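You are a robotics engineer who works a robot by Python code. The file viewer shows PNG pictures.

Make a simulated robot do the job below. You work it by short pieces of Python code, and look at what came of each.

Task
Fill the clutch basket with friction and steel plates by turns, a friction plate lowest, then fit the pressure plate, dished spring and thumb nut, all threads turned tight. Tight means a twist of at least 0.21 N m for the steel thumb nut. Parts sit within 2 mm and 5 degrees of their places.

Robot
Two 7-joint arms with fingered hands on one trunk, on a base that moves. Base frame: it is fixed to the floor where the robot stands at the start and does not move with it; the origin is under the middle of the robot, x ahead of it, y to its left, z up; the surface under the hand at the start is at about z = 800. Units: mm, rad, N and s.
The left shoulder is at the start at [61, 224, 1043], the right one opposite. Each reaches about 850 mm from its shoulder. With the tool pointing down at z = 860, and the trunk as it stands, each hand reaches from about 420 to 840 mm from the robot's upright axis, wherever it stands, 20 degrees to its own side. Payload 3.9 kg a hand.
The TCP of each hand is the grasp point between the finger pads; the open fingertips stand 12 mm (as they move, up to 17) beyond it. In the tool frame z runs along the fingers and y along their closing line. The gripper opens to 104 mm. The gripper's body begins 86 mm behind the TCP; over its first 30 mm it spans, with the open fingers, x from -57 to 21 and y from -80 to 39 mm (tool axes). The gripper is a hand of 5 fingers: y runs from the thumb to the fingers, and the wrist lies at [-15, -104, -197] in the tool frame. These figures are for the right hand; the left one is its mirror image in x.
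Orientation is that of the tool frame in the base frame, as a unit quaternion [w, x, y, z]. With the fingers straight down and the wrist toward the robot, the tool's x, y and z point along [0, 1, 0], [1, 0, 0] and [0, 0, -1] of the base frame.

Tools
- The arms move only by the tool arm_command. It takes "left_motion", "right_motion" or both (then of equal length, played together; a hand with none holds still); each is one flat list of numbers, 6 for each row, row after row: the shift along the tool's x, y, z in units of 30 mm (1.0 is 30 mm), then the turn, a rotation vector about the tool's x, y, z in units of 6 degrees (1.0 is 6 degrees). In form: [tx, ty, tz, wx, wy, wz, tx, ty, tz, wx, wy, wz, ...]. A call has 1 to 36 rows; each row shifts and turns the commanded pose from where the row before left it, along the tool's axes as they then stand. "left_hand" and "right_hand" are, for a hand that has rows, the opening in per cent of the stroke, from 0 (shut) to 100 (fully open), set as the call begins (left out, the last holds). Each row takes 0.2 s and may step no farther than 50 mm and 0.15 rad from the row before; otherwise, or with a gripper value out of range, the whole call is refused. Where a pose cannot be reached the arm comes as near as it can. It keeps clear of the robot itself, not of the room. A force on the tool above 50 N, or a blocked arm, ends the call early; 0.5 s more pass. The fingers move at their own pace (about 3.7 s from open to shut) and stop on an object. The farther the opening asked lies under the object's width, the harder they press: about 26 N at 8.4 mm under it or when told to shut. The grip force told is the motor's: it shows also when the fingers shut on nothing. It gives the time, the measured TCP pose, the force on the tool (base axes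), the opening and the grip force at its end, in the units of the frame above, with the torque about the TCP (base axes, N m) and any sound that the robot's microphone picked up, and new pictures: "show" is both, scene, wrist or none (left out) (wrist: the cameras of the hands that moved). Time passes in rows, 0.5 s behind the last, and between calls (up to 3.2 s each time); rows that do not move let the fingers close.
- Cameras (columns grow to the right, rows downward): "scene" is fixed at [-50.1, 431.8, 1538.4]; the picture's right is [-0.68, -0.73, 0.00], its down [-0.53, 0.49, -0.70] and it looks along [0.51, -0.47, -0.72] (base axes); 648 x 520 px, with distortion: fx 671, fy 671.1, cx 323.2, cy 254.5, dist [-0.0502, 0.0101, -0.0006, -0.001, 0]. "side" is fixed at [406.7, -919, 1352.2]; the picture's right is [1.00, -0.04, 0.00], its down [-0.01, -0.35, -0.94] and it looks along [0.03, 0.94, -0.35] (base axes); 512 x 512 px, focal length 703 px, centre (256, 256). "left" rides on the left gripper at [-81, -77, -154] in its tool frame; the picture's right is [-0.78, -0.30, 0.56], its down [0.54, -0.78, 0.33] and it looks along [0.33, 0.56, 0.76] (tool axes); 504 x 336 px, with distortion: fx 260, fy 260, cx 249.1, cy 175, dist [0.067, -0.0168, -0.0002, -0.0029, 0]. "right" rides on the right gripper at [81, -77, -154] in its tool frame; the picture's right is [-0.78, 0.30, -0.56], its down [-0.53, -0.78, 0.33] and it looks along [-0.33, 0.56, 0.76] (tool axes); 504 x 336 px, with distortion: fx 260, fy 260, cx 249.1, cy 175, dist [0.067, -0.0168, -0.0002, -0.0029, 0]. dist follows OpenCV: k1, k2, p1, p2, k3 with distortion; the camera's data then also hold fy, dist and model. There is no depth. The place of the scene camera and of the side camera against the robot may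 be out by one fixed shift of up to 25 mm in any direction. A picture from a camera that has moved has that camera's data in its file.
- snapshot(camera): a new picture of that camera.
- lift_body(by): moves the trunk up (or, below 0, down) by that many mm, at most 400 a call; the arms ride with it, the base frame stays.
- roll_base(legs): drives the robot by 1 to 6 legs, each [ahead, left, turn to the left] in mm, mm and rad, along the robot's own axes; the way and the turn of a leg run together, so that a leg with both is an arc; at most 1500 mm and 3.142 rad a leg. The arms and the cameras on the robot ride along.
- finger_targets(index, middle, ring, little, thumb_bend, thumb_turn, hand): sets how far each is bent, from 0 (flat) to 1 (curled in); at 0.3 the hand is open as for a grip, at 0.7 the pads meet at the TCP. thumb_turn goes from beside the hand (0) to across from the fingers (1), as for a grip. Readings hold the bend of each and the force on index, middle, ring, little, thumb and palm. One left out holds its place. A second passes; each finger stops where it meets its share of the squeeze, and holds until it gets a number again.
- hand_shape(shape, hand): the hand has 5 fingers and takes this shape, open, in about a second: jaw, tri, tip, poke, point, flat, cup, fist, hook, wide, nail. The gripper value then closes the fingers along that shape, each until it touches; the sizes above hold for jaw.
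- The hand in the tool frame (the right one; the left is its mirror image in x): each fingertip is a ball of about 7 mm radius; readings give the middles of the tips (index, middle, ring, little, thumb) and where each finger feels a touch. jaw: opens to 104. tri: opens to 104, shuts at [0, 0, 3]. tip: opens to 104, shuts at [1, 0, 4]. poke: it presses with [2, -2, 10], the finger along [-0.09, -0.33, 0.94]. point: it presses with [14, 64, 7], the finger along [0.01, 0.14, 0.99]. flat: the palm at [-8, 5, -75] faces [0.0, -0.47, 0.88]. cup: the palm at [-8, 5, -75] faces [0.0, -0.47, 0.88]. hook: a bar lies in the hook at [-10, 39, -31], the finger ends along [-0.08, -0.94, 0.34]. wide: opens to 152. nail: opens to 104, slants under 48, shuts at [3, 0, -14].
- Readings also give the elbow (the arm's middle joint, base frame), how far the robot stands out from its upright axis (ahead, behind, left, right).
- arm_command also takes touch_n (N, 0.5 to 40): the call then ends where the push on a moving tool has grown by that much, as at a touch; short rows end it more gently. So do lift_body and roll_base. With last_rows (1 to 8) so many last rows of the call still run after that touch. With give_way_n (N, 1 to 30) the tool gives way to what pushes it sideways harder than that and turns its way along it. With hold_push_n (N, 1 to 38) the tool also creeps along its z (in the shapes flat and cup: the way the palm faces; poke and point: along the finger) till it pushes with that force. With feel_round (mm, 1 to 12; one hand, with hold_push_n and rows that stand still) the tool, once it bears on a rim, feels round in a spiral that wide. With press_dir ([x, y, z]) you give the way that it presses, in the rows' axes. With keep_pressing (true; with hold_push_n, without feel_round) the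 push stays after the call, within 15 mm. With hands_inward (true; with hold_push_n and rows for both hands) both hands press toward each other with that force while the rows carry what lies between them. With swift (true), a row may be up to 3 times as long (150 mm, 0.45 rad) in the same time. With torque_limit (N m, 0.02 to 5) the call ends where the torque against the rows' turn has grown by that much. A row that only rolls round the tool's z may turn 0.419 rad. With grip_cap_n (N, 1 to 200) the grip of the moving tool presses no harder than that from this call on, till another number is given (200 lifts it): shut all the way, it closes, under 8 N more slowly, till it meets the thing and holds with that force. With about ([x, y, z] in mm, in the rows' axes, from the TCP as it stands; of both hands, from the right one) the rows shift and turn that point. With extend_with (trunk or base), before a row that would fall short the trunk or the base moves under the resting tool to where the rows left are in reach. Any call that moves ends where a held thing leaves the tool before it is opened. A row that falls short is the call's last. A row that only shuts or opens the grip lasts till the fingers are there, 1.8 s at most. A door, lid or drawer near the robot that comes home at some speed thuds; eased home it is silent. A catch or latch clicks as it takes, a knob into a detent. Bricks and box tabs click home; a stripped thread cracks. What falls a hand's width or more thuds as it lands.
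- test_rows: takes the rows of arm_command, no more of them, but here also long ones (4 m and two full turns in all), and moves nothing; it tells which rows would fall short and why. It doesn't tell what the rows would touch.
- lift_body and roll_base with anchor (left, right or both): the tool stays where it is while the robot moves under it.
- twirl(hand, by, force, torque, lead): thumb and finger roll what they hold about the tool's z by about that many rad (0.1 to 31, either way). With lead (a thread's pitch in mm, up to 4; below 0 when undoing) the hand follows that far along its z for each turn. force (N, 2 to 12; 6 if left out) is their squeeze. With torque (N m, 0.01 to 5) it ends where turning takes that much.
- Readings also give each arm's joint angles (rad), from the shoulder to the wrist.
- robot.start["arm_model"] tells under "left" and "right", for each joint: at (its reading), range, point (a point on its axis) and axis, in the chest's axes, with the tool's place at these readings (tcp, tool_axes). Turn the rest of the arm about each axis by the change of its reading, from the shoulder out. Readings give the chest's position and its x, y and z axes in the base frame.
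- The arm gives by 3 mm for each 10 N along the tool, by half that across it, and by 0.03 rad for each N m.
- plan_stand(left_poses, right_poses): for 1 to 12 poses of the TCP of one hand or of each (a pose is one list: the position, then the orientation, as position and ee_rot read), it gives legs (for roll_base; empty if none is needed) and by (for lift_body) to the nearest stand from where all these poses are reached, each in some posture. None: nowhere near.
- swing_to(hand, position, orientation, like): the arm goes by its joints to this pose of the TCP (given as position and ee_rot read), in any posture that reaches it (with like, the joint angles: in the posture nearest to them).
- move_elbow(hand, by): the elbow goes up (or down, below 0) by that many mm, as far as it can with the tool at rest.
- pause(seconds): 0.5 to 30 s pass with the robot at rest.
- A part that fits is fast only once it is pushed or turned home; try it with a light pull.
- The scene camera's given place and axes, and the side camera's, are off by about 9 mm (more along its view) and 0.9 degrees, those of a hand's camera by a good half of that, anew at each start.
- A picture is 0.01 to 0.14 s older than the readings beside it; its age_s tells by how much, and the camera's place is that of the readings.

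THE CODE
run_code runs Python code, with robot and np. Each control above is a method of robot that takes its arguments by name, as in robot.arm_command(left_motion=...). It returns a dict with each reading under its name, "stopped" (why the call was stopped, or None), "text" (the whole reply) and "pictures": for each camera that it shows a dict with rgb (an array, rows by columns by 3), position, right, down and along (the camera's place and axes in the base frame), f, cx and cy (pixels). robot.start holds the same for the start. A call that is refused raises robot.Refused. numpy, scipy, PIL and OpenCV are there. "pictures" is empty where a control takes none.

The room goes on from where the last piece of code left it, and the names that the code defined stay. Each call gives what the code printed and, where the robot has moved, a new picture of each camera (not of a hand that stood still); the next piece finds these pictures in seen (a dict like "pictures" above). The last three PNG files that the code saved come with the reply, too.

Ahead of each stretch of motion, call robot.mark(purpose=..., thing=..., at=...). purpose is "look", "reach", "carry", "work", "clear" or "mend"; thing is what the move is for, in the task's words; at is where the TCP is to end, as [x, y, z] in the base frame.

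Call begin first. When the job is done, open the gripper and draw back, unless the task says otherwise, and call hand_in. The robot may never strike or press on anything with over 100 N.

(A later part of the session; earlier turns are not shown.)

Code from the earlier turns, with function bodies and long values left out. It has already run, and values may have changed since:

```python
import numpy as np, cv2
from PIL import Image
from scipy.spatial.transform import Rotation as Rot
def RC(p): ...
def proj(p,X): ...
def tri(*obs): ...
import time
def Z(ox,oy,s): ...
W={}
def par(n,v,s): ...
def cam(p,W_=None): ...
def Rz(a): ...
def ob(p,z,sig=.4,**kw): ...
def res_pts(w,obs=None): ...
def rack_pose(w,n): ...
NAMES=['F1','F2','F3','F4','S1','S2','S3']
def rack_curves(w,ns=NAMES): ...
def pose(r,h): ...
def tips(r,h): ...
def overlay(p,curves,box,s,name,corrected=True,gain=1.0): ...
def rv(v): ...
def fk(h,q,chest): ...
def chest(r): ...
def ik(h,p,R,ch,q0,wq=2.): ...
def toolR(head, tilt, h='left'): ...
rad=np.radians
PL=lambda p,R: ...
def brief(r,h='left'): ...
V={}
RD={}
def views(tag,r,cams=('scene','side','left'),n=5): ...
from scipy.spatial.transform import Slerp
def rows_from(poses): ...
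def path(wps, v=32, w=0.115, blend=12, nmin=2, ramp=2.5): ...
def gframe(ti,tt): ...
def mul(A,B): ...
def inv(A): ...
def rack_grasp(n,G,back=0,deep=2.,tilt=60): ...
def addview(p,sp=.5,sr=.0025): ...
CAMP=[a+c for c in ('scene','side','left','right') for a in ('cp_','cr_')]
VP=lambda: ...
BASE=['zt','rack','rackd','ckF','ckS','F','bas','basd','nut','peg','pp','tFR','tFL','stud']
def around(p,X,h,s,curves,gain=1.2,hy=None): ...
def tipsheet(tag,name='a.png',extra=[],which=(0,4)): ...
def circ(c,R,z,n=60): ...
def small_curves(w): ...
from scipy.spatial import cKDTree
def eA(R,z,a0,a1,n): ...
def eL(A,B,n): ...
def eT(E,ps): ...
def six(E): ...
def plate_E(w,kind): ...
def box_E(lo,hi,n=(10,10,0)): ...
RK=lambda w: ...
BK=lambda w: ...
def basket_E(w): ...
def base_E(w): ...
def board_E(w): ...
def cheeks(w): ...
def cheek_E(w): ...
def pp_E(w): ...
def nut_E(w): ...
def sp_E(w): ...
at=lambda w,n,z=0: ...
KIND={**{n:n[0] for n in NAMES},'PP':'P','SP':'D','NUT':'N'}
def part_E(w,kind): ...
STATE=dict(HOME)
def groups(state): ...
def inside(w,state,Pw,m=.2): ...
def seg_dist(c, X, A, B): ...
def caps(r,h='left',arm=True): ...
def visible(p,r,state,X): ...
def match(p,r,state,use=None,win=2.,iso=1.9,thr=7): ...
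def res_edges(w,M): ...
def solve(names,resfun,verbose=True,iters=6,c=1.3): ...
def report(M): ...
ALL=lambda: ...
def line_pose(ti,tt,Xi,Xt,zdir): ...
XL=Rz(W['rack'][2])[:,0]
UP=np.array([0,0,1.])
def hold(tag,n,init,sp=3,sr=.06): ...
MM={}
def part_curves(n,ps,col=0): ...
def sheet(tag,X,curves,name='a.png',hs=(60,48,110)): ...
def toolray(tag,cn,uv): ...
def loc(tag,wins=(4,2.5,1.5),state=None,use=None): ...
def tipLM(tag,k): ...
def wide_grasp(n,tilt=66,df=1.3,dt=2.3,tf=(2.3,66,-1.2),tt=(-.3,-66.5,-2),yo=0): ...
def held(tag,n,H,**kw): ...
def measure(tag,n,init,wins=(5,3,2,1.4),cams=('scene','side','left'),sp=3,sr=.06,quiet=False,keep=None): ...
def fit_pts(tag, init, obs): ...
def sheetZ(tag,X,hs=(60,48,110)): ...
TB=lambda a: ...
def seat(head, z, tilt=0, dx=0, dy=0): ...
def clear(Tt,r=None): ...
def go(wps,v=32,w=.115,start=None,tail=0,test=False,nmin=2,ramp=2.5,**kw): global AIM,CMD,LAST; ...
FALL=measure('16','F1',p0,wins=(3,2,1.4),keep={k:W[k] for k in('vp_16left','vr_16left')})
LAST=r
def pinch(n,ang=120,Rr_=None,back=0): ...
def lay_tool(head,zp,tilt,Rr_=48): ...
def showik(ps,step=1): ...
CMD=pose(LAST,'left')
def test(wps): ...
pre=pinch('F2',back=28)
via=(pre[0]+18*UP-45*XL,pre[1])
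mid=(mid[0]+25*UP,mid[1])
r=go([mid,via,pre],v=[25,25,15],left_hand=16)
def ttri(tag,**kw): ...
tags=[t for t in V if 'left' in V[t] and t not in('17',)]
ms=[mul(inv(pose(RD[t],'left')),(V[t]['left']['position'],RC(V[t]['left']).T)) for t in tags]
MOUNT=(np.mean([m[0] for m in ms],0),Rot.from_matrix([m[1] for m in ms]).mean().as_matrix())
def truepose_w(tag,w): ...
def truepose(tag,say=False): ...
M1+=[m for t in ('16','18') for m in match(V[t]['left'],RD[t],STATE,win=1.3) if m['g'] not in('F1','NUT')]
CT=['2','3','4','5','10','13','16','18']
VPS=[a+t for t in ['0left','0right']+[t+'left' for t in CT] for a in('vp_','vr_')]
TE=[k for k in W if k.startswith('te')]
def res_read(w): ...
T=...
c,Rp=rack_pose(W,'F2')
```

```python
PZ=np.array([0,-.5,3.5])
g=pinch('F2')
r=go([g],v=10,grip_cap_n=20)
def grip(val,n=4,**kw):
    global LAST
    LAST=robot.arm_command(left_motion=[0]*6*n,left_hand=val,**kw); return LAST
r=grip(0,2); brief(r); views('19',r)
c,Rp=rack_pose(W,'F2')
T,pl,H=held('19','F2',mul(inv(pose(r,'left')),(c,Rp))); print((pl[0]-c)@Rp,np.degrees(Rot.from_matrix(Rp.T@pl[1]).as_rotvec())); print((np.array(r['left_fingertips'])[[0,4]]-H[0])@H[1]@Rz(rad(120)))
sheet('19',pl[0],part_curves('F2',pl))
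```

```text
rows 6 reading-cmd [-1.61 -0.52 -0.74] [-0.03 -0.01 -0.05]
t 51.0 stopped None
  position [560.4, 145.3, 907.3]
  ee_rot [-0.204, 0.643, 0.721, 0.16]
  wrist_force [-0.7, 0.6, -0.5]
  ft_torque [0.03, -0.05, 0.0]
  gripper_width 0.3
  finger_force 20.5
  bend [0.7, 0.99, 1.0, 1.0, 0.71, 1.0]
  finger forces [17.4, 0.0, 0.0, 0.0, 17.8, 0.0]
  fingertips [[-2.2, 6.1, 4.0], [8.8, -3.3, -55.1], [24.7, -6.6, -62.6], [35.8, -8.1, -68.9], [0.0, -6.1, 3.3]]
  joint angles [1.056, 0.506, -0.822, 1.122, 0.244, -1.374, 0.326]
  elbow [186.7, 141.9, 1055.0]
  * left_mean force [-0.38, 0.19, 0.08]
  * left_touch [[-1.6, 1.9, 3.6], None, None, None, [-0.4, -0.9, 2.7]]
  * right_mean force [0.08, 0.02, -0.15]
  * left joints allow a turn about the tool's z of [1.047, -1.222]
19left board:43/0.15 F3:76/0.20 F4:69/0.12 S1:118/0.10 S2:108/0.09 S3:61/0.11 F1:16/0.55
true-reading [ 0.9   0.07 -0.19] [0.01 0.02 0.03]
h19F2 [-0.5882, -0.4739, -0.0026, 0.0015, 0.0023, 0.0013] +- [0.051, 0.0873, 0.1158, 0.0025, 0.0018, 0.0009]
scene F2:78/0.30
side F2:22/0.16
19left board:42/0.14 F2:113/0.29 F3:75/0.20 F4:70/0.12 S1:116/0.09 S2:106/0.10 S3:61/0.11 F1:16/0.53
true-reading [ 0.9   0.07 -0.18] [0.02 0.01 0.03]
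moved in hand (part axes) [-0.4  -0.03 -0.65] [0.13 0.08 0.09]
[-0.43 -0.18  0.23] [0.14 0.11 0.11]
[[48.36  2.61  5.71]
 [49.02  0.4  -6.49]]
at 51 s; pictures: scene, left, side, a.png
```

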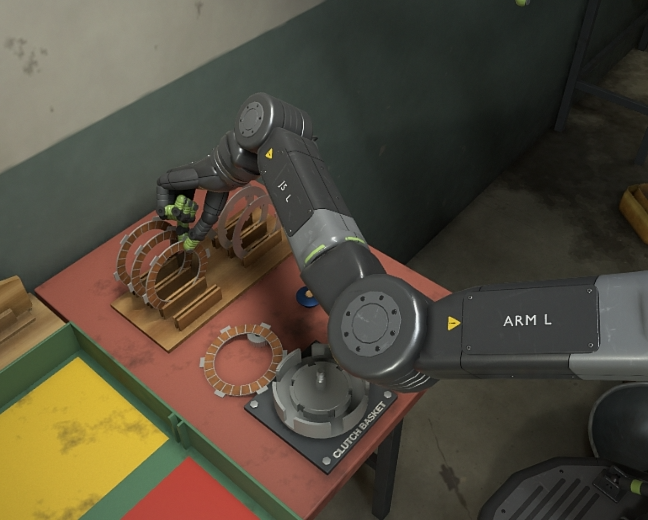

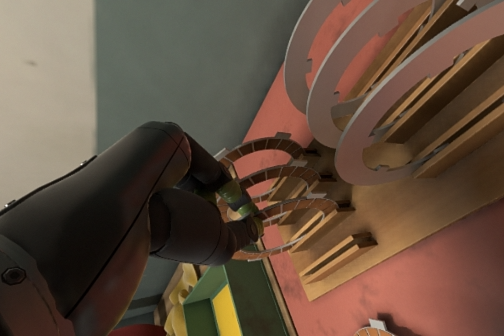

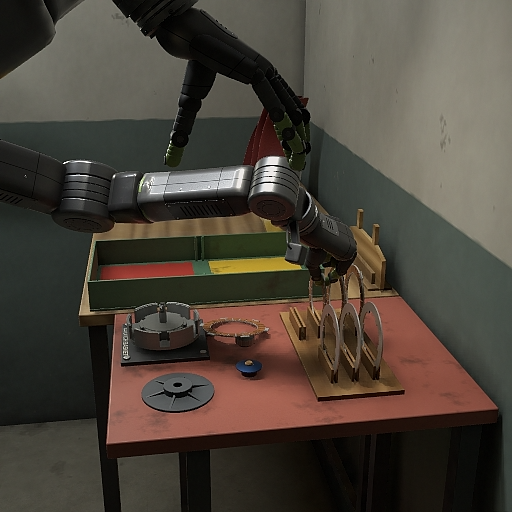

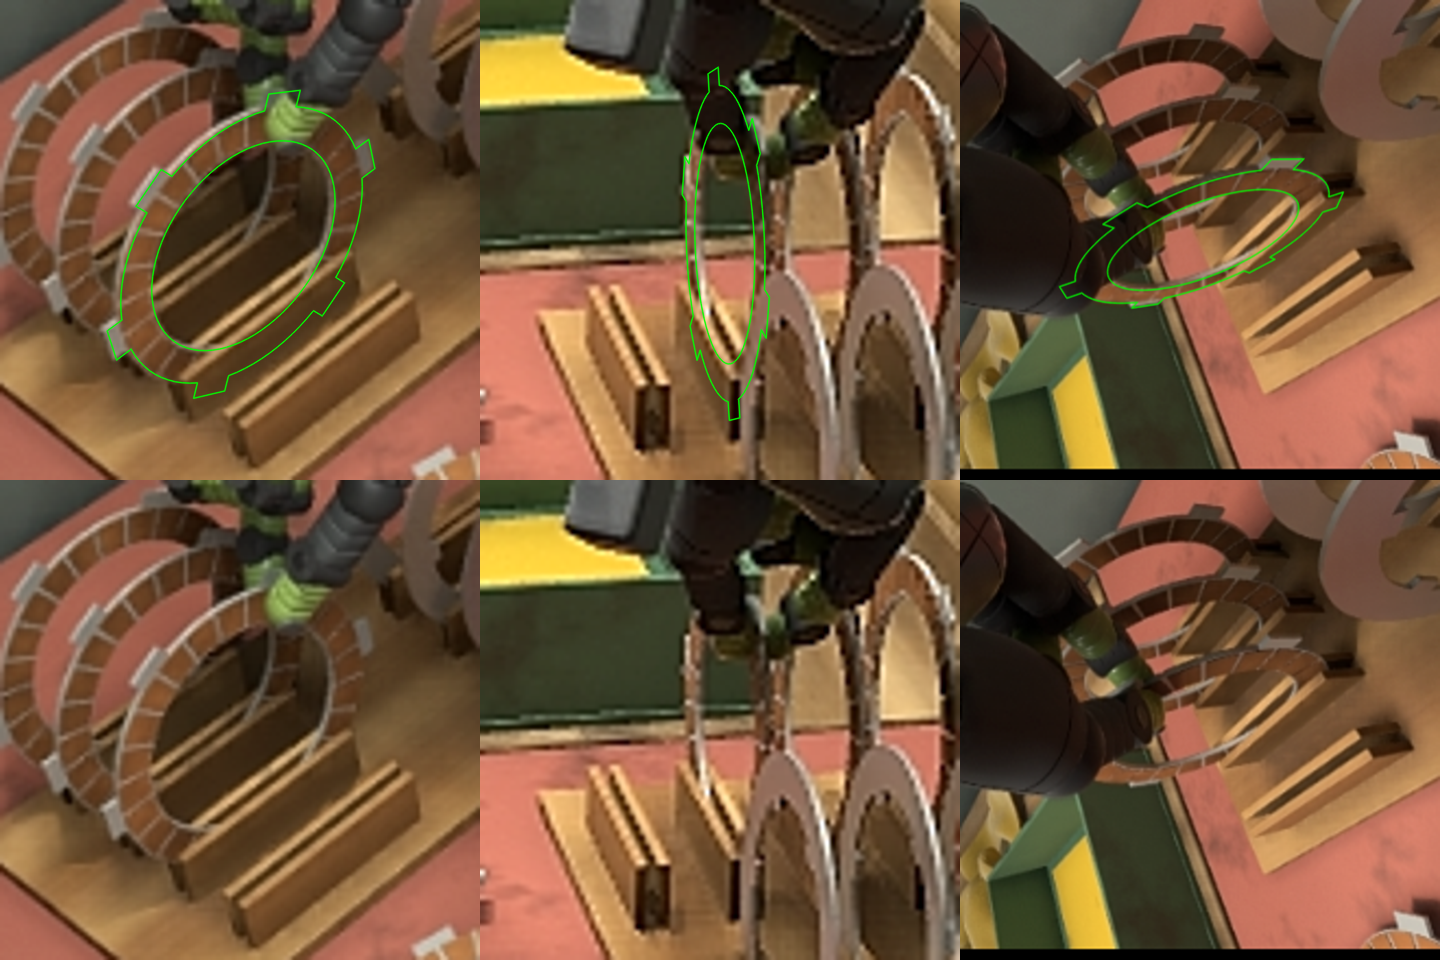

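```python
robot.mark(purpose='carry',thing='friction plate',at=[305,88,852])
r=go([(CMD[0]+34*UP,CMD[1])],v=10); brief(r); views('20',r)
if not r['stopped']:
    T,pl,H=held('20','F2',H,wins=(7,5,3,2,1.4),sr=.1); sheet('20',pl[0],part_curves('F2',pl)); print((np.array(r['left_fingertips'])[[0,4]]-H[0])@H[1]@Rz(rad(120)))
```

```text
rows 6 reading-cmd [-1.51 -1.22  0.06] [-0.03 -0.01 -0.05]
t 52.6 stopped None
  position [560.3, 144.5, 942.6]
  ee_rot [-0.204, 0.643, 0.721, 0.16]
  wrist_force [-0.8, -0.2, -0.5]
  ft_torque [-0.01, 0.02, -0.01]
  gripper_width 0.2
  finger_force 19.6
  bend [0.7, 1.0, 1.0, 1.0, 0.71, 1.0]
  finger forces [17.2, 0.0, 0.0, 0.1, 17.0, 0.1]
  fingertips [[-2.2, 6.1, 4.0], [9.4, -2.7, -58.4], [24.5, -3.7, -65.8], [37.2, -5.1, -70.1], [0.6, -5.7, 1.3]]
  joint angles [1.11, 0.524, -0.829, 1.159, 0.283, -1.436, 0.304]
  elbow [193.1, 150.0, 1069.4]
  * left_touch [[-0.8, 2.4, 2.7], None, None, None, [0.3, -0.8, 2.8]]
  * left joints allow a turn about the tool's z of [1.047, -1.222]
20left board:47/0.13 F3:103/0.25 F4:90/0.11 S1:91/0.14 S2:111/0.09 S3:86/0.11 F1:26/0.45
true-reading [ 0.99  0.66 -1.01] [-0.02  0.01 -0.08]
h20F2 [0.5123, 0.3998, 1.2689, 0.0808, 0.1017, -0.0324] +- [0.0561, 0.0805, 0.1186, 0.0021, 0.0018, 0.0013]
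scene F2:71/0.50
side F2:45/0.35
20left board:41/0.14 F2:101/0.69 F3:100/0.23 F4:85/0.12 S1:93/0.14 S2:111/0.09 S3:86/0.11 F1:26/0.41
true-reading [ 1.01  0.69 -1.05] [-0.03  0.   -0.09]
moved in hand (part axes) [0.32 1.33 0.48] [ 5.22 -1.67  5.38]
[[47.72 -1.18  2.25]
 [49.37 -3.35 -9.87]]
at 53 s; pictures: scene, left, side, a.png
```

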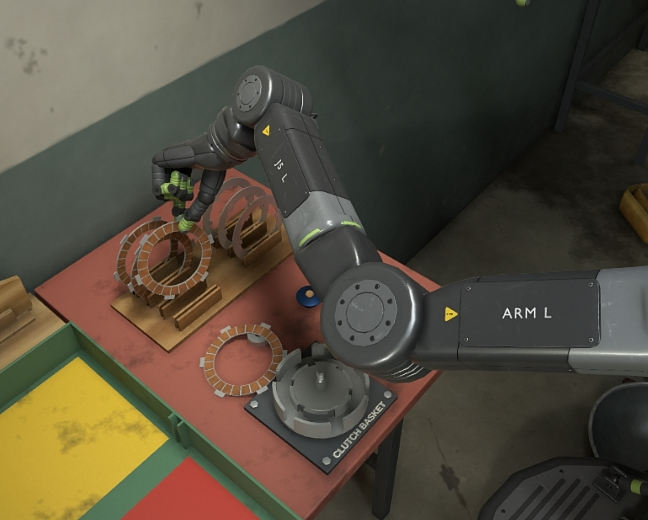

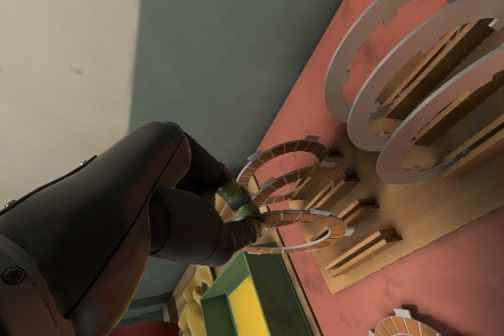

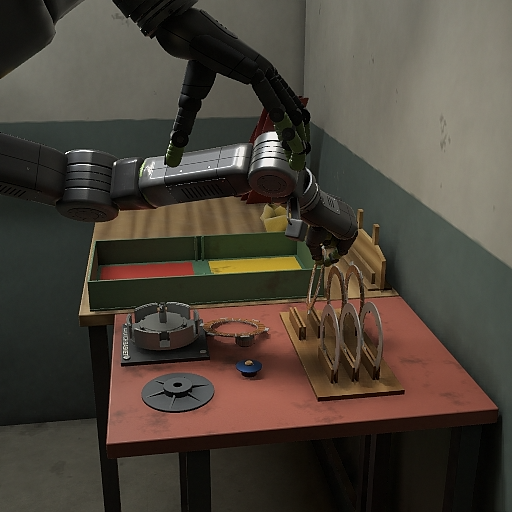

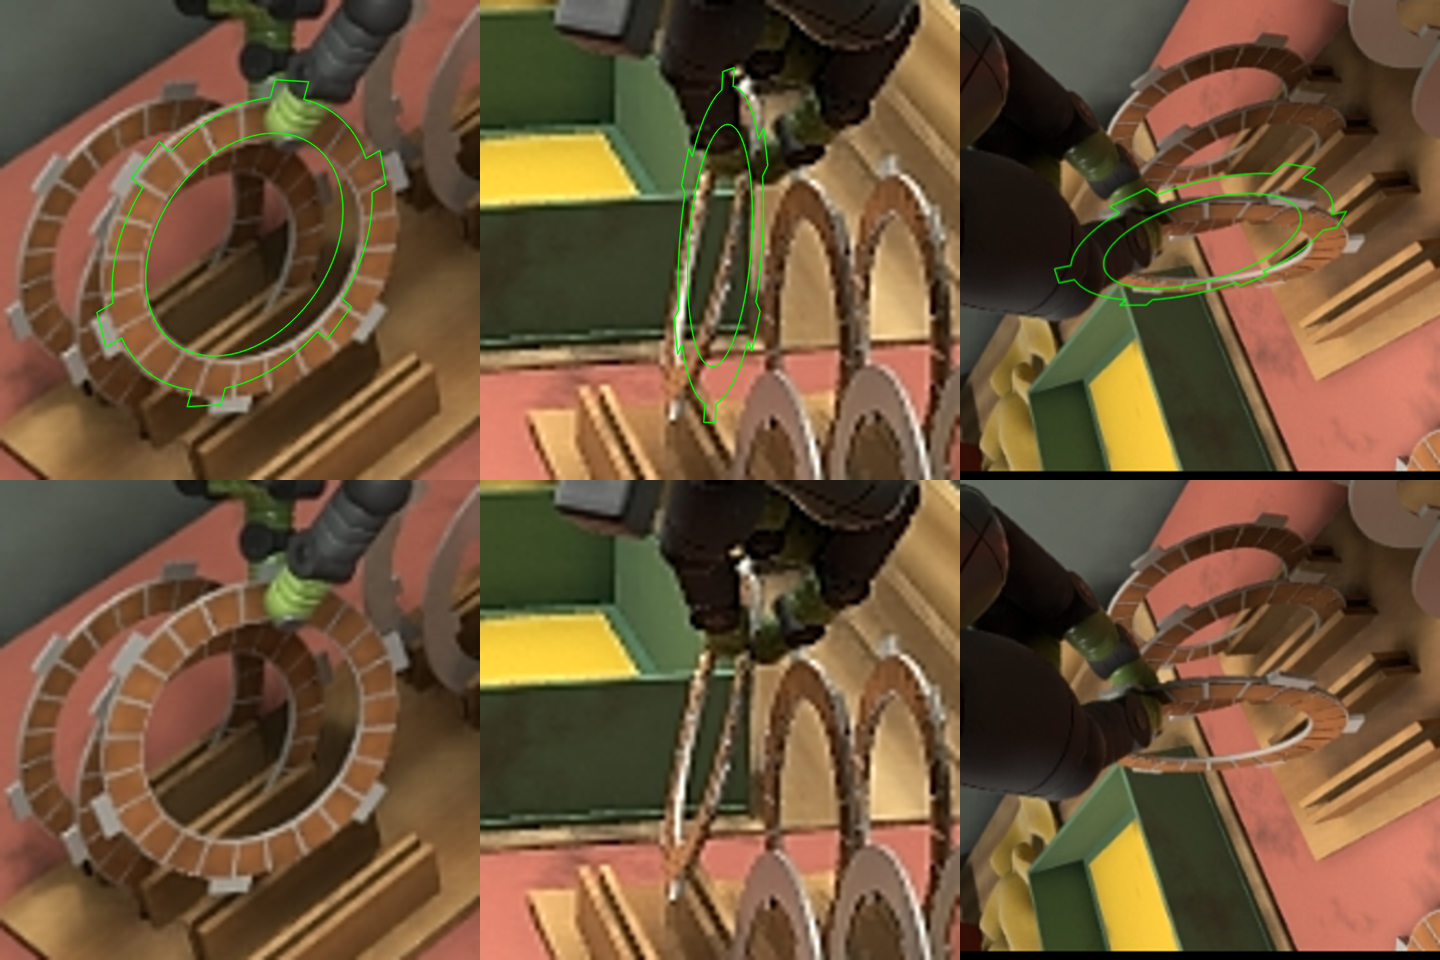

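```python
zz=sheetZ('20',pl[0])
p0=fit_pts('20',pl,[('scene',TB(a),zz['scene'](*uv)) for a,uv in [(0,(106,815)),(60,(127,652)),(180,(397,652)),(240,(370,803)),(300,(230,885))]]+[('left',TB(180),zz['left'](1292,680)),('left',TB(240),zz['left'](1354,722)),('side',TB(240),zz['side'](676,889))])
pl=measure('20','F2',p0,wins=(3,2,1.4),keep={k:W[k] for k in('vp_20left','vr_20left')}); T=truepose('20',True); H=mul(inv(T),pl)
def desc(H,ang=120):
    Hh=mul(H,(np.zeros(3),Rz(rad(ang)))); R0=np.c_[[0,0,-1.],[-1,0,0],[0,1,0]]
    print('turn against the tool (deg, tool axes)',np.degrees(Rot.from_matrix(Hh[1]@R0.T).as_rotvec()),'tips in plate',((np.array(LAST['left_fingertips'])[[0,4]]-Hh[0])@Hh[1]).round(1).tolist())
desc(H); sheet('20',pl[0],part_curves('F2',pl))
```

```text
pt rms 0.3596660937284141
h20F2 [-1.217, -0.0678, 0.6364, 0.016, -0.0134, 0.0244] +- [0.0461, 0.0561, 0.0774, 0.0016, 0.0012, 0.0008]
scene F2:106/0.17
side F2:19/0.20
20left board:44/0.12 F2:152/0.26 F3:87/0.20 F4:97/0.12 S1:92/0.13 S2:111/0.09 S3:86/0.11 F1:25/0.43
true-reading [ 0.97  0.66 -1.03] [-0.02 -0.01 -0.08]
turn against the tool (deg, tool axes) [ 5.3  -1.3  14.78] tips in plate [[48.5, 1.9, 6.0], [50.1, 2.2, -6.3]]
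at 53 s; pictures: a.png
```

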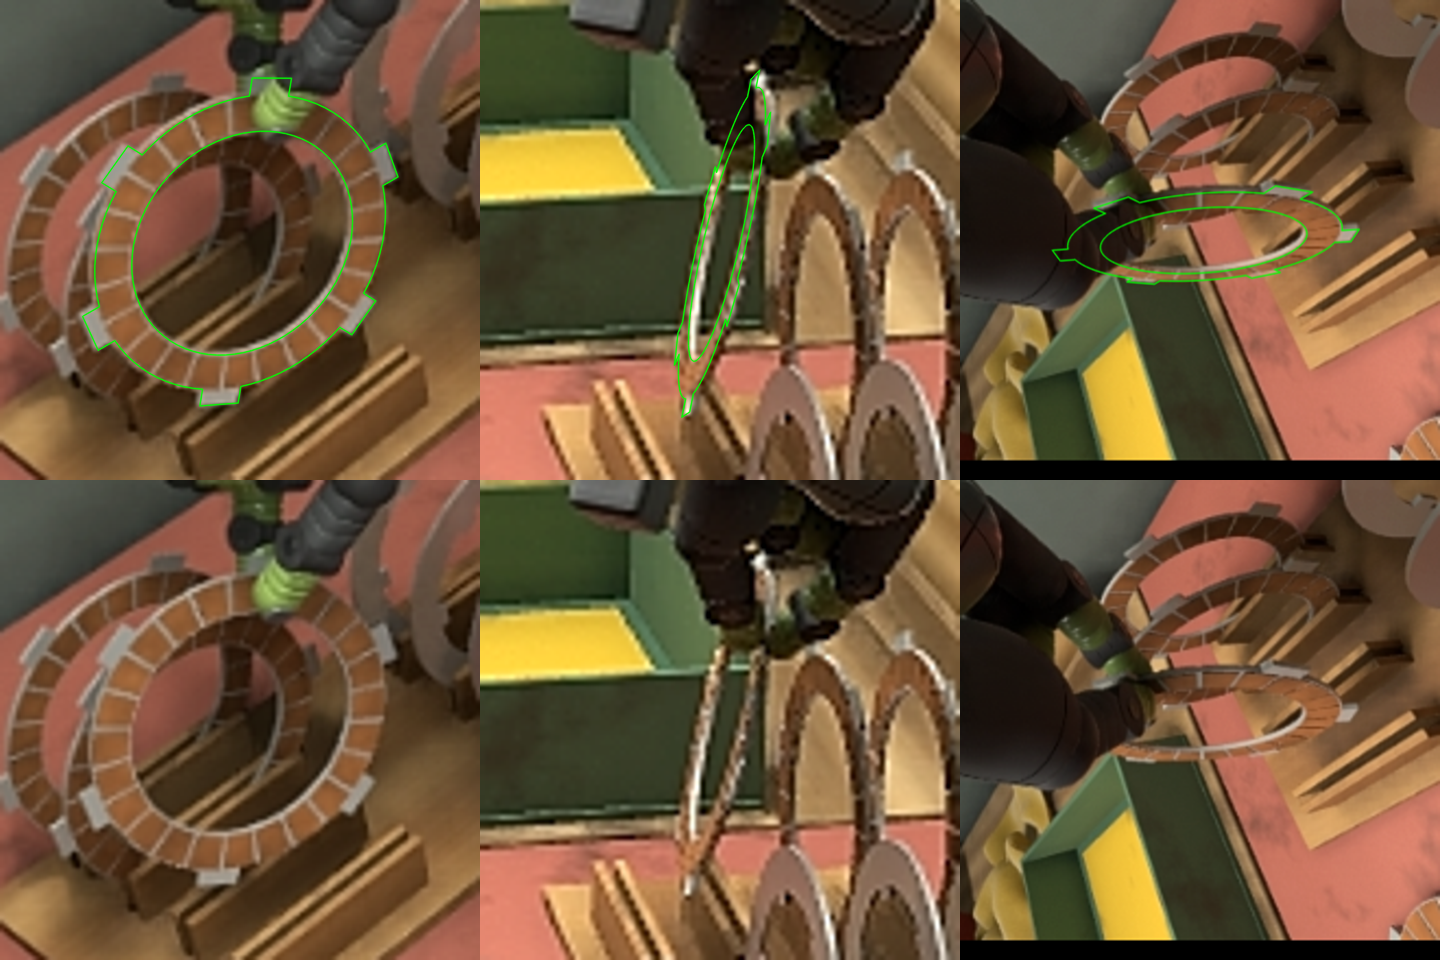

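```python
STATE.pop('F2')
H=mul(H,(np.zeros(3),Rz(rad(120))))
DIP=np.array([-2.5,18,-5.5]); print('DIP in plate',(DIP-H[0])@H[1])
def carry_wps(H,zh=80,tilt=10):
    a=mul(CMD,H); b=seat(-90,zh,tilt); sl=Slerp([0,1],Rot.from_matrix([a[1],b[1]]))
    pw=[(a[0]-30*XL+14*UP,sl(.12).as_matrix()),(b[0]+22*UP+22*XL,sl(.95).as_matrix()),b]
    return [mul(x,inv(H)) for x in pw]
def check(ps,H,kind='F'):
    for p,R in ps[::2]:
        E=eT(part_E(W,kind),mul((p,R),H))[:,:3]; Q=(E-BK(W)[0])@BK(W)[1]; rr=np.hypot(Q[:,0],Q[:,1])
        O=np.vstack([f(W)[:,:3] for n,f in groups(STATE).items()]); d=cKDTree(O).query(E)[0].min()
        print(p.round(),'low',Q[:,2].min().round(),'stud',np.hypot(np.maximum(rr-6,0),np.maximum(Q[:,2]-73,0)).min().round(),'others',d.round())
wps=carry_wps(H); ps=go(wps,v=[18,24,10],w=.11,test=True); check(ps,H); showik(ps,4)
test(wps+[mul(seat(-90,43,10),inv(H))])
```

```text
DIP in plate [59.11 -0.53 16.72]
19 every row is in reach
left fingertips at the last pose, as now bent (base frame): [[301.0, 90.0, 882.0], [315.0, 33.0, 908.0], [330.0, 29.0, 916.0], [341.0, 27.0, 921.0], [301.0, 91.0, 894.0]]
[562. 146. 943.] low 45.0 stud 234.0 others 16.0
[549. 142. 948.] low 53.0 stud 215.0 others 23.0
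[515. 134. 950.] low 62.0 stud 168.0 others 44.0
[479. 125. 943.] low 63.0 stud 121.0 others 50.0
[443. 117. 935.] low 68.0 stud 77.0 others 33.0
[406. 109. 928.] low 74.0 stud 38.0 others 27.0
[370. 101. 921.] low 81.0 stud 14.0 others 34.0
[335.  92. 914.] low 87.0 stud 23.0 others 39.0
[316.  89. 902.] low 79.0 stud 27.0 others 31.0
[305.  88. 891.] low 70.0 stud 33.0 others 22.0
0.0 [ 1.15  0.54 -0.91  1.1   0.35 -1.39  0.33] elbow [ 190.  145. 1081.] wrist [ 474.   48. 1124.] tcp [562. 146. 943.]
0.0 [ 1.3   0.65 -1.24  1.26  0.63 -1.5   0.25] elbow [ 185.  175. 1122.] wrist [ 451.   29. 1137.] tcp [515. 134. 950.]
0.0 [ 1.52  0.71 -1.69  1.48  0.93 -1.56  0.15] elbow [ 183.  189. 1173.] wrist [ 410.   -5. 1120.] tcp [443. 117. 935.]
0.0 [ 1.65  0.67 -1.96  1.68  1.1  -1.63  0.02] elbow [ 190.  181. 1200.] wrist [ 361.  -44. 1092.] tcp [370. 101. 921.]
0.0 [ 1.66  0.62 -2.1   1.81  1.16 -1.68 -0.03] elbow [ 199.  167. 1201.] wrist [ 316.  -73. 1056.] tcp [316.  89. 902.]
every row is in reach
left fingertips at the last pose, as now bent (base frame): [[301.0, 90.0, 845.0], [315.0, 33.0, 871.0], [330.0, 29.0, 879.0], [341.0, 27.0, 884.0], [301.0, 91.0, 857.0]]
at 53 s; pictures: scene, side
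```

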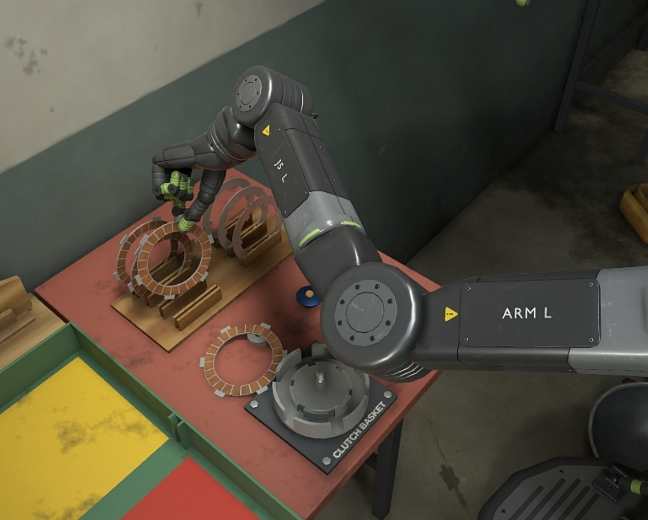

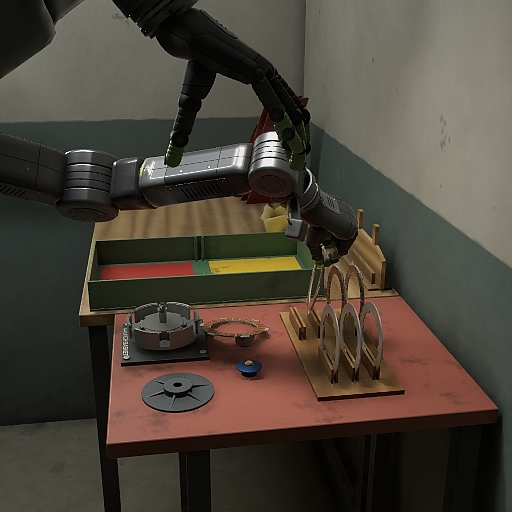

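```python
def carry_wps(H,zh=80,tilt=10):
    a=mul(CMD,H); b=seat(-90,zh,tilt); sl=Slerp([0,1],Rot.from_matrix([a[1],b[1]]))
    pw=[(a[0]-30*XL+14*UP,sl(.12).as_matrix()),(b[0]+(110-zh)*UP+24*XL,sl(.95).as_matrix()),b]
    return [mul(x,inv(H)) for x in pw]
r=go(carry_wps(H),v=[18,24,12],w=.11,grip_cap_n=16); brief(r); views('21',r)
def rel(pl,head=-90):
    s=seat(head,0); d=(pl[0]-s[0])@Rz(W['bas'][2]+rad(head)); a=Rot.from_matrix(s[1].T@pl[1]).as_euler('ZYX',degrees=True)
    print('part: toward hand %.2f, sideways(+X) %.2f, z %.2f | yaw %.2f tilt %.2f roll %.2f'%(*d,-a[0],a[1],a[2]))
if not r['stopped']:
    T,pl,H=held('21','F2',H,wins=(7,5,3,2,1.4),sr=.1); sheet('21',pl[0],part_curves('F2',pl)); desc(H,0); rel(pl)
```

```text
rows 19 reading-cmd [-1.39 -0.06  0.59] [-0.12 -0.12  0.  ]
t 56.8 stopped None
  position [302.1, 87.3, 889.8]
  ee_rot [-0.605, 0.782, 0.14, 0.055]
  wrist_force [0.4, 0.1, 0.6]
  ft_torque [-0.02, 0.02, 0.03]
  gripper_width 0.4
  finger_force 15.8
  bend [0.7, 1.0, 1.0, 1.0, 0.71, 1.0]
  finger forces [15.1, 0.1, 0.1, 0.0, 14.8, 0.1]
  fingertips [[-2.8, 6.1, 3.9], [9.4, -2.7, -58.4], [24.5, -3.7, -65.8], [37.2, -5.1, -70.1], [-1.4, -6.0, 2.5]]
  joint angles [1.325, 0.695, -1.705, 1.864, 0.923, -1.944, -0.136]
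  elbow [180.9, 192.6, 1116.5]
  * left_touch [[-1.8, 1.8, 4.0], None, None, None, [-2.1, -1.7, 3.7]]
  * left joints allow a turn about the tool's z of [1.745, -1.222]
21left basket:192/0.13 base:46/0.10 board:13/0.07 F3:2/0.54 PP:88/0.24 SP:11/0.34 F1:16/0.71
true-reading [ 0.66 -0.68 -1.48] [ 0.03  0.03 -0.04]
h21F2 [-3.2183, 1.7695, -2.1074, 0.0286, -0.0067, 0.0854] +- [0.0959, 0.0782, 0.0721, 0.0017, 0.0022, 0.0034]
scene F2:34/0.19
side F2:4/0.82
21left basket:195/0.13 base:46/0.09 board:13/0.07 F3:2/0.54 PP:88/0.23 SP:11/0.34 F1:14/0.68 F2:107/0.55
true-reading [ 0.66 -0.69 -1.48] [ 0.04  0.03 -0.04]
moved in hand (part axes) [-2.5   2.98  1.7 ] [ 1.42 -1.57 -4.71]
turn against the tool (deg, tool axes) [ 7.48 -5.71 13.15] tips in plate [[51.1, 3.8, 3.0], [50.9, 5.2, -9.1]]
part: toward hand -1.49, sideways(+X) -3.74, z 76.91 | yaw 4.73 tilt 8.55 roll 0.73
at 57 s; pictures: scene, left, side, a.png
```

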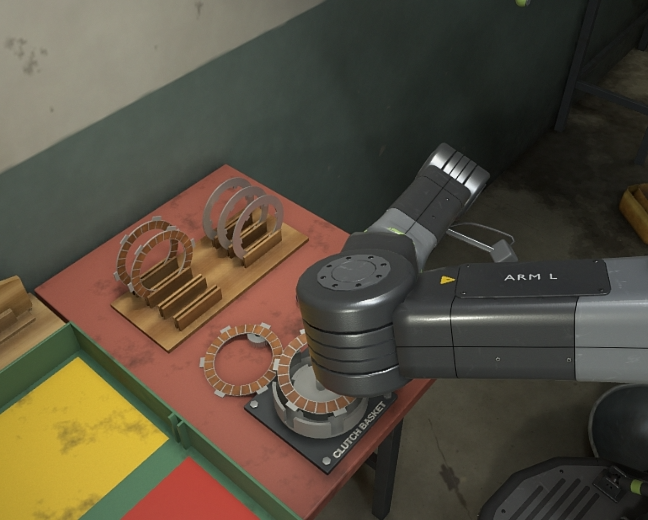

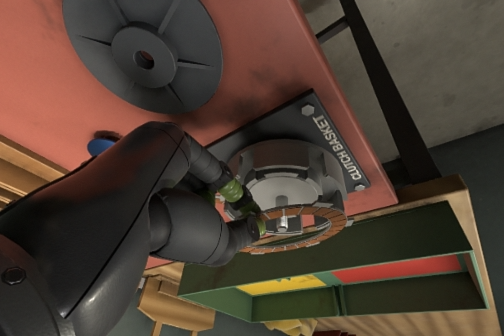

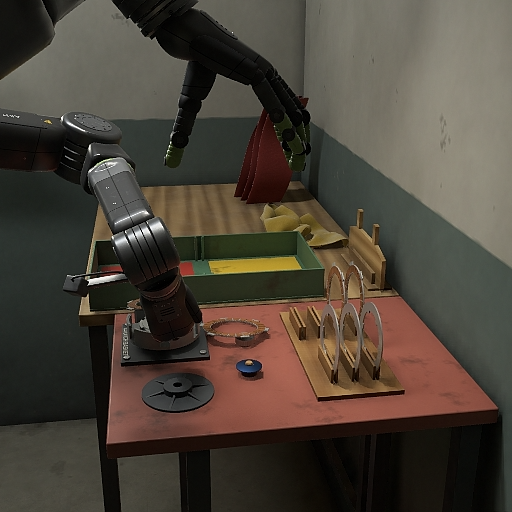

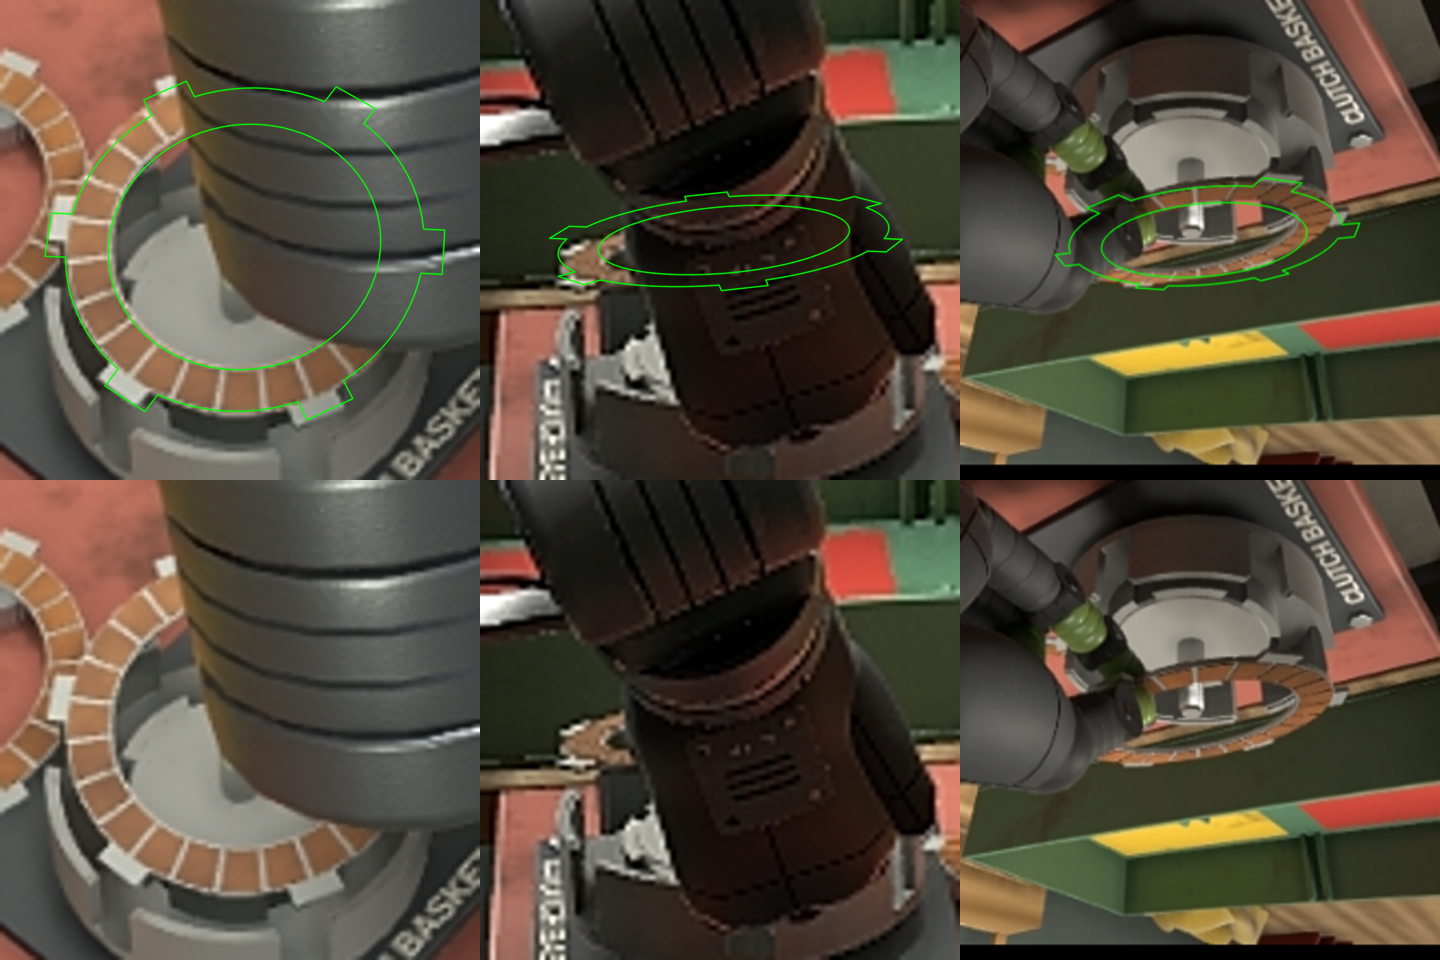

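```python
from scipy.ndimage import gaussian_filter
def gradimg(p,s):
    k=f'g{s}'
    if k not in p: p[k]=(gaussian_filter(p['f32'],(s,s,0),order=(0,1,0)),gaussian_filter(p['f32'],(s,s,0),order=(1,0,0)))
    return p[k]
def search(tag,n,init,piv,sr=(.13,.13,.1),sp=1.,cams=('scene','left'),N=500,its=7,seed=0):
    rng=np.random.default_rng(seed); E0=part_E(W,KIND[n]); pv=(piv-init[0])@init[1]
    def mk(x): R=init[1]@rv(x[3:]); return piv+init[1]@x[:3]-R@pv,R
    mu=np.zeros(6); s0=np.r_[np.broadcast_to(sp,3),np.broadcast_to(sr,3)]; X=rng.normal(size=(N*4,6))*s0; qs={c:cam(V[tag][c]) for c in cams}
    for it in range(its):
        if it in(0,3):
            ps=mk(mu); st=dict(STATE); st[n]=lambda w:ps; vis={c:visible(V[tag][c],RD[tag],st,eT(E0,ps)[:,:3]) for c in cams}
        sc_=np.zeros(len(X))
        for j,x in enumerate(X):
            ps=mk(x)
            for c in cams:
                if vis[c].sum()<5: continue
                E=eT(E0[vis[c]],ps); uv=proj(qs[c],E[:,:3]); t=proj(qs[c],E[:,:3]+E[:,3:])-uv; t/=np.linalg.norm(t,axis=1)[:,None]
                gx,gy=gradimg(V[tag][c],1.3 if it<3 else .7); U=uv.astype(np.float32)[None]
                g=np.linalg.norm(-cv2.remap(gx,U,None,cv2.INTER_LINEAR)[0]*t[:,1:]+cv2.remap(gy,U,None,cv2.INTER_LINEAR)[0]*t[:,:1],axis=1); sc_[j]+=np.sqrt(np.minimum(g,45)).sum()
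        o=np.argsort(-sc_)[:20]; mu=X[o[0]]; el=X[o]; X=np.r_[el,el[rng.integers(0,20,N)]+rng.normal(size=(N,6))*s0*np.r_[[.7]*3,[.35]*3]*.6**it]
    return mk(mu)
def held(tag,n,H,sr=(.13,.13,.1),sp=1.,piv=None,cams=('scene','side','left')):
    T=loc(tag,state={k:v for k,v in STATE.items() if k!=n}|{n:lambda w:mul(pose(RD[tag],'left'),H)},use=[k for k in list(STATE)+['board','base','basket'] if k!=n])
    keep={k:W[k] for k in ('vp_'+tag+'left','vr_'+tag+'left')}
    p0=search(tag,n,mul(T,H),T[0]+T[1]@(PZ if piv is None else piv),sr=sr,sp=sp)
    pl=measure(tag,n,p0,keep=keep,wins=(2,1.4,1.2),cams=cams); T=truepose(tag); H2=mul(inv(T),pl)
    d=mul(inv(H),H2); print('moved in hand (part axes)',d[0],np.degrees(Rot.from_matrix(d[1]).as_rotvec()))
    return T,pl,H2
# the fallen plate, again, in the refined frame
FALL=measure('16','F1',(FALL[0]+[-.4,-.3,1.],FALL[1]),wins=(2,1.4),keep={k:W[k] for k in('vp_16left','vr_16left')},quiet=True)
H20=mul(mul(inv(truepose('20')),MM['20'][2]['F2'](W)),(np.zeros(3),Rz(rad(120))))
t0=time.time(); T,pl,H=held('21','F2',H20); print(time.time()-t0); desc(H,0); rel(pl)
def sheet2(tag,X,curves,name='a.png',hs=(58,85)):
    rows=[]
    for cv in (curves,[]):
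        rows.append(np.hstack([cv2.resize(around(V[tag][c],X,h,330/h,cv,gain=1.15 if c=='scene' else 1.5,hy=int(h*.85))[0],(660,560))[::(1 if c=='scene' else -1),::(1 if c=='scene' else -1)] for c,h in zip(('scene','left'),hs)]))
    Image.fromarray(np.vstack(rows)).save(name)
sheet2('21',pl[0]-15*UP,part_curves('F2',pl))
```

```text
21left basket:192/0.13 base:46/0.10 board:13/0.07 F3:1/0.66 PP:88/0.25 SP:11/0.33 F1:16/0.73
true-reading [ 0.66 -0.69 -1.48] [ 0.03  0.03 -0.03]
h21F2 [0.3457, 0.183, -0.0503, 0.0006, 0.001, 0.0003] +- [0.069, 0.0648, 0.0569, 0.0011, 0.0013, 0.0017]
scene F2:54/0.20
side F2:3/0.49
21left basket:195/0.13 base:46/0.10 board:13/0.07 F3:2/0.54 PP:87/0.24 SP:11/0.34 F1:11/0.78 F2:184/0.22
moved in hand (part axes) [-1.15  1.55  2.84] [ 4.6   2.41 -1.11]
9.484367370605469
turn against the tool (deg, tool axes) [ 3.08 -2.5  10.09] tips in plate [[49.6, 2.2, 5.3], [50.3, 3.0, -6.9]]
part: toward hand 0.02, sideways(+X) -2.31, z 76.00 | yaw 0.98 tilt 12.56 roll 4.48
at 57 s; pictures: a.png
```

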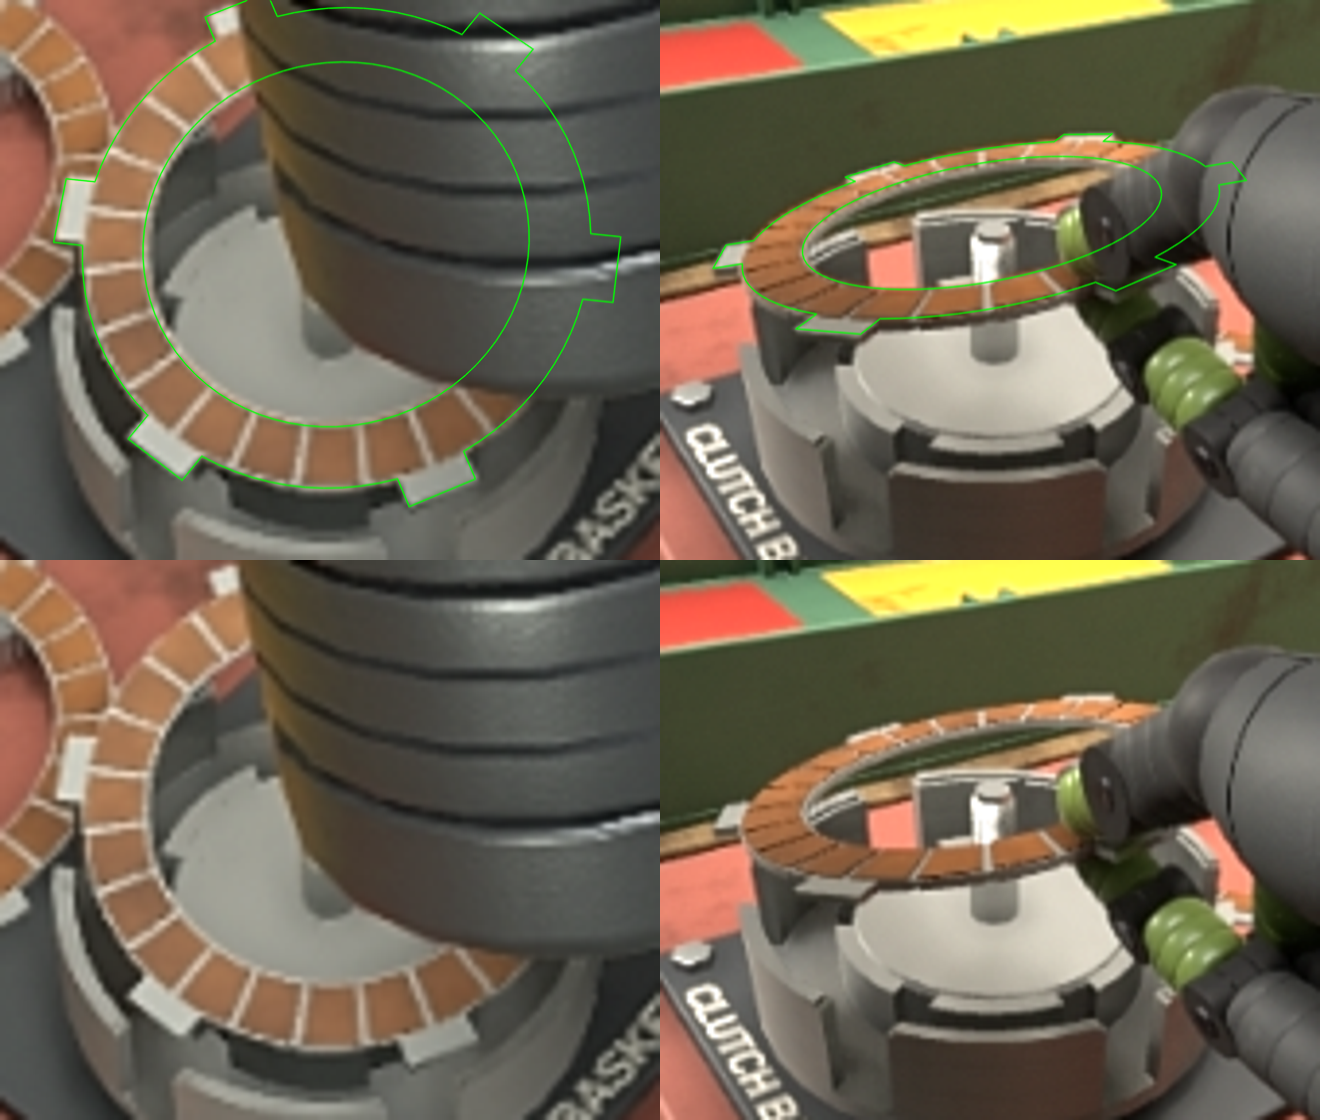

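```python
print('DIP in plate',(np.array([-3,18,-5.5])-H[0])@H[1])
r=go([mul(seat(-90,62,10),inv(H))],start=T,v=6,w=.03); brief(r); views('22',r)
T,pl,H=held('22','F2',H,sr=.03); desc(H,0); rel(pl); sheet2('22',pl[0]-15*UP,part_curves('F2',pl))
```

```text
DIP in plate [59.61  0.79 16.56]
rows 6 reading-cmd [-1.84  0.51  0.45] [ 0.03  0.17 -0.12]
t 58.5 stopped None
  position [303.2, 87.6, 873.4]
  ee_rot [-0.624, 0.775, 0.099, 0.034]
  wrist_force [0.5, 0.4, 0.3]
  ft_torque [-0.03, -0.01, 0.01]
  gripper_width 0.4
  finger_force 15.9
  bend [0.7, 1.0, 1.0, 1.0, 0.71, 1.0]
  finger forces [15.1, 0.0, 0.1, 0.0, 14.7, 0.1]
  fingertips [[-2.8, 6.1, 3.9], [9.4, -2.7, -58.4], [24.5, -3.7, -65.8], [37.2, -5.1, -70.1], [-1.4, -6.0, 2.5]]
  joint angles [1.44, 0.621, -1.923, 1.787, 1.044, -1.833, -0.136]
  elbow [201.5, 174.2, 1143.0]
  * left_touch [[-1.7, 1.8, 4.5], None, None, None, [-1.9, -1.2, 3.7]]
  * left joints allow a turn about the tool's z of [1.571, -1.222]
22left basket:158/0.15 base:45/0.14 board:2/0.22 F3:22/0.19 F4:3/0.07 PP:75/0.30
true-reading [ 1.01 -1.3  -1.44] [-0.14 -0.09 -0.03]
h22F2 [0.7349, -0.0475, 0.0371, 0.0005, 0.0032, 0.0041] +- [0.0597, 0.0582, 0.0563, 0.0011, 0.0012, 0.0014]
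scene F2:95/0.26
side F2:4/0.30
22left basket:154/0.15 base:44/0.12 board:2/0.19 F3:22/0.20 F4:5/0.57 PP:75/0.29 F2:173/0.23
moved in hand (part axes) [ 0.09 -0.4  -0.01] [-0.03 -0.09  0.4 ]
turn against the tool (deg, tool axes) [ 3.13 -2.1  10.14] tips in plate [[49.5, 2.3, 5.2], [50.2, 3.1, -7.0]]
part: toward hand 0.09, sideways(+X) 0.35, z 61.93 | yaw -0.50 tilt 9.92 roll -0.13
at 58 s; pictures: scene, left, side, a.png
```

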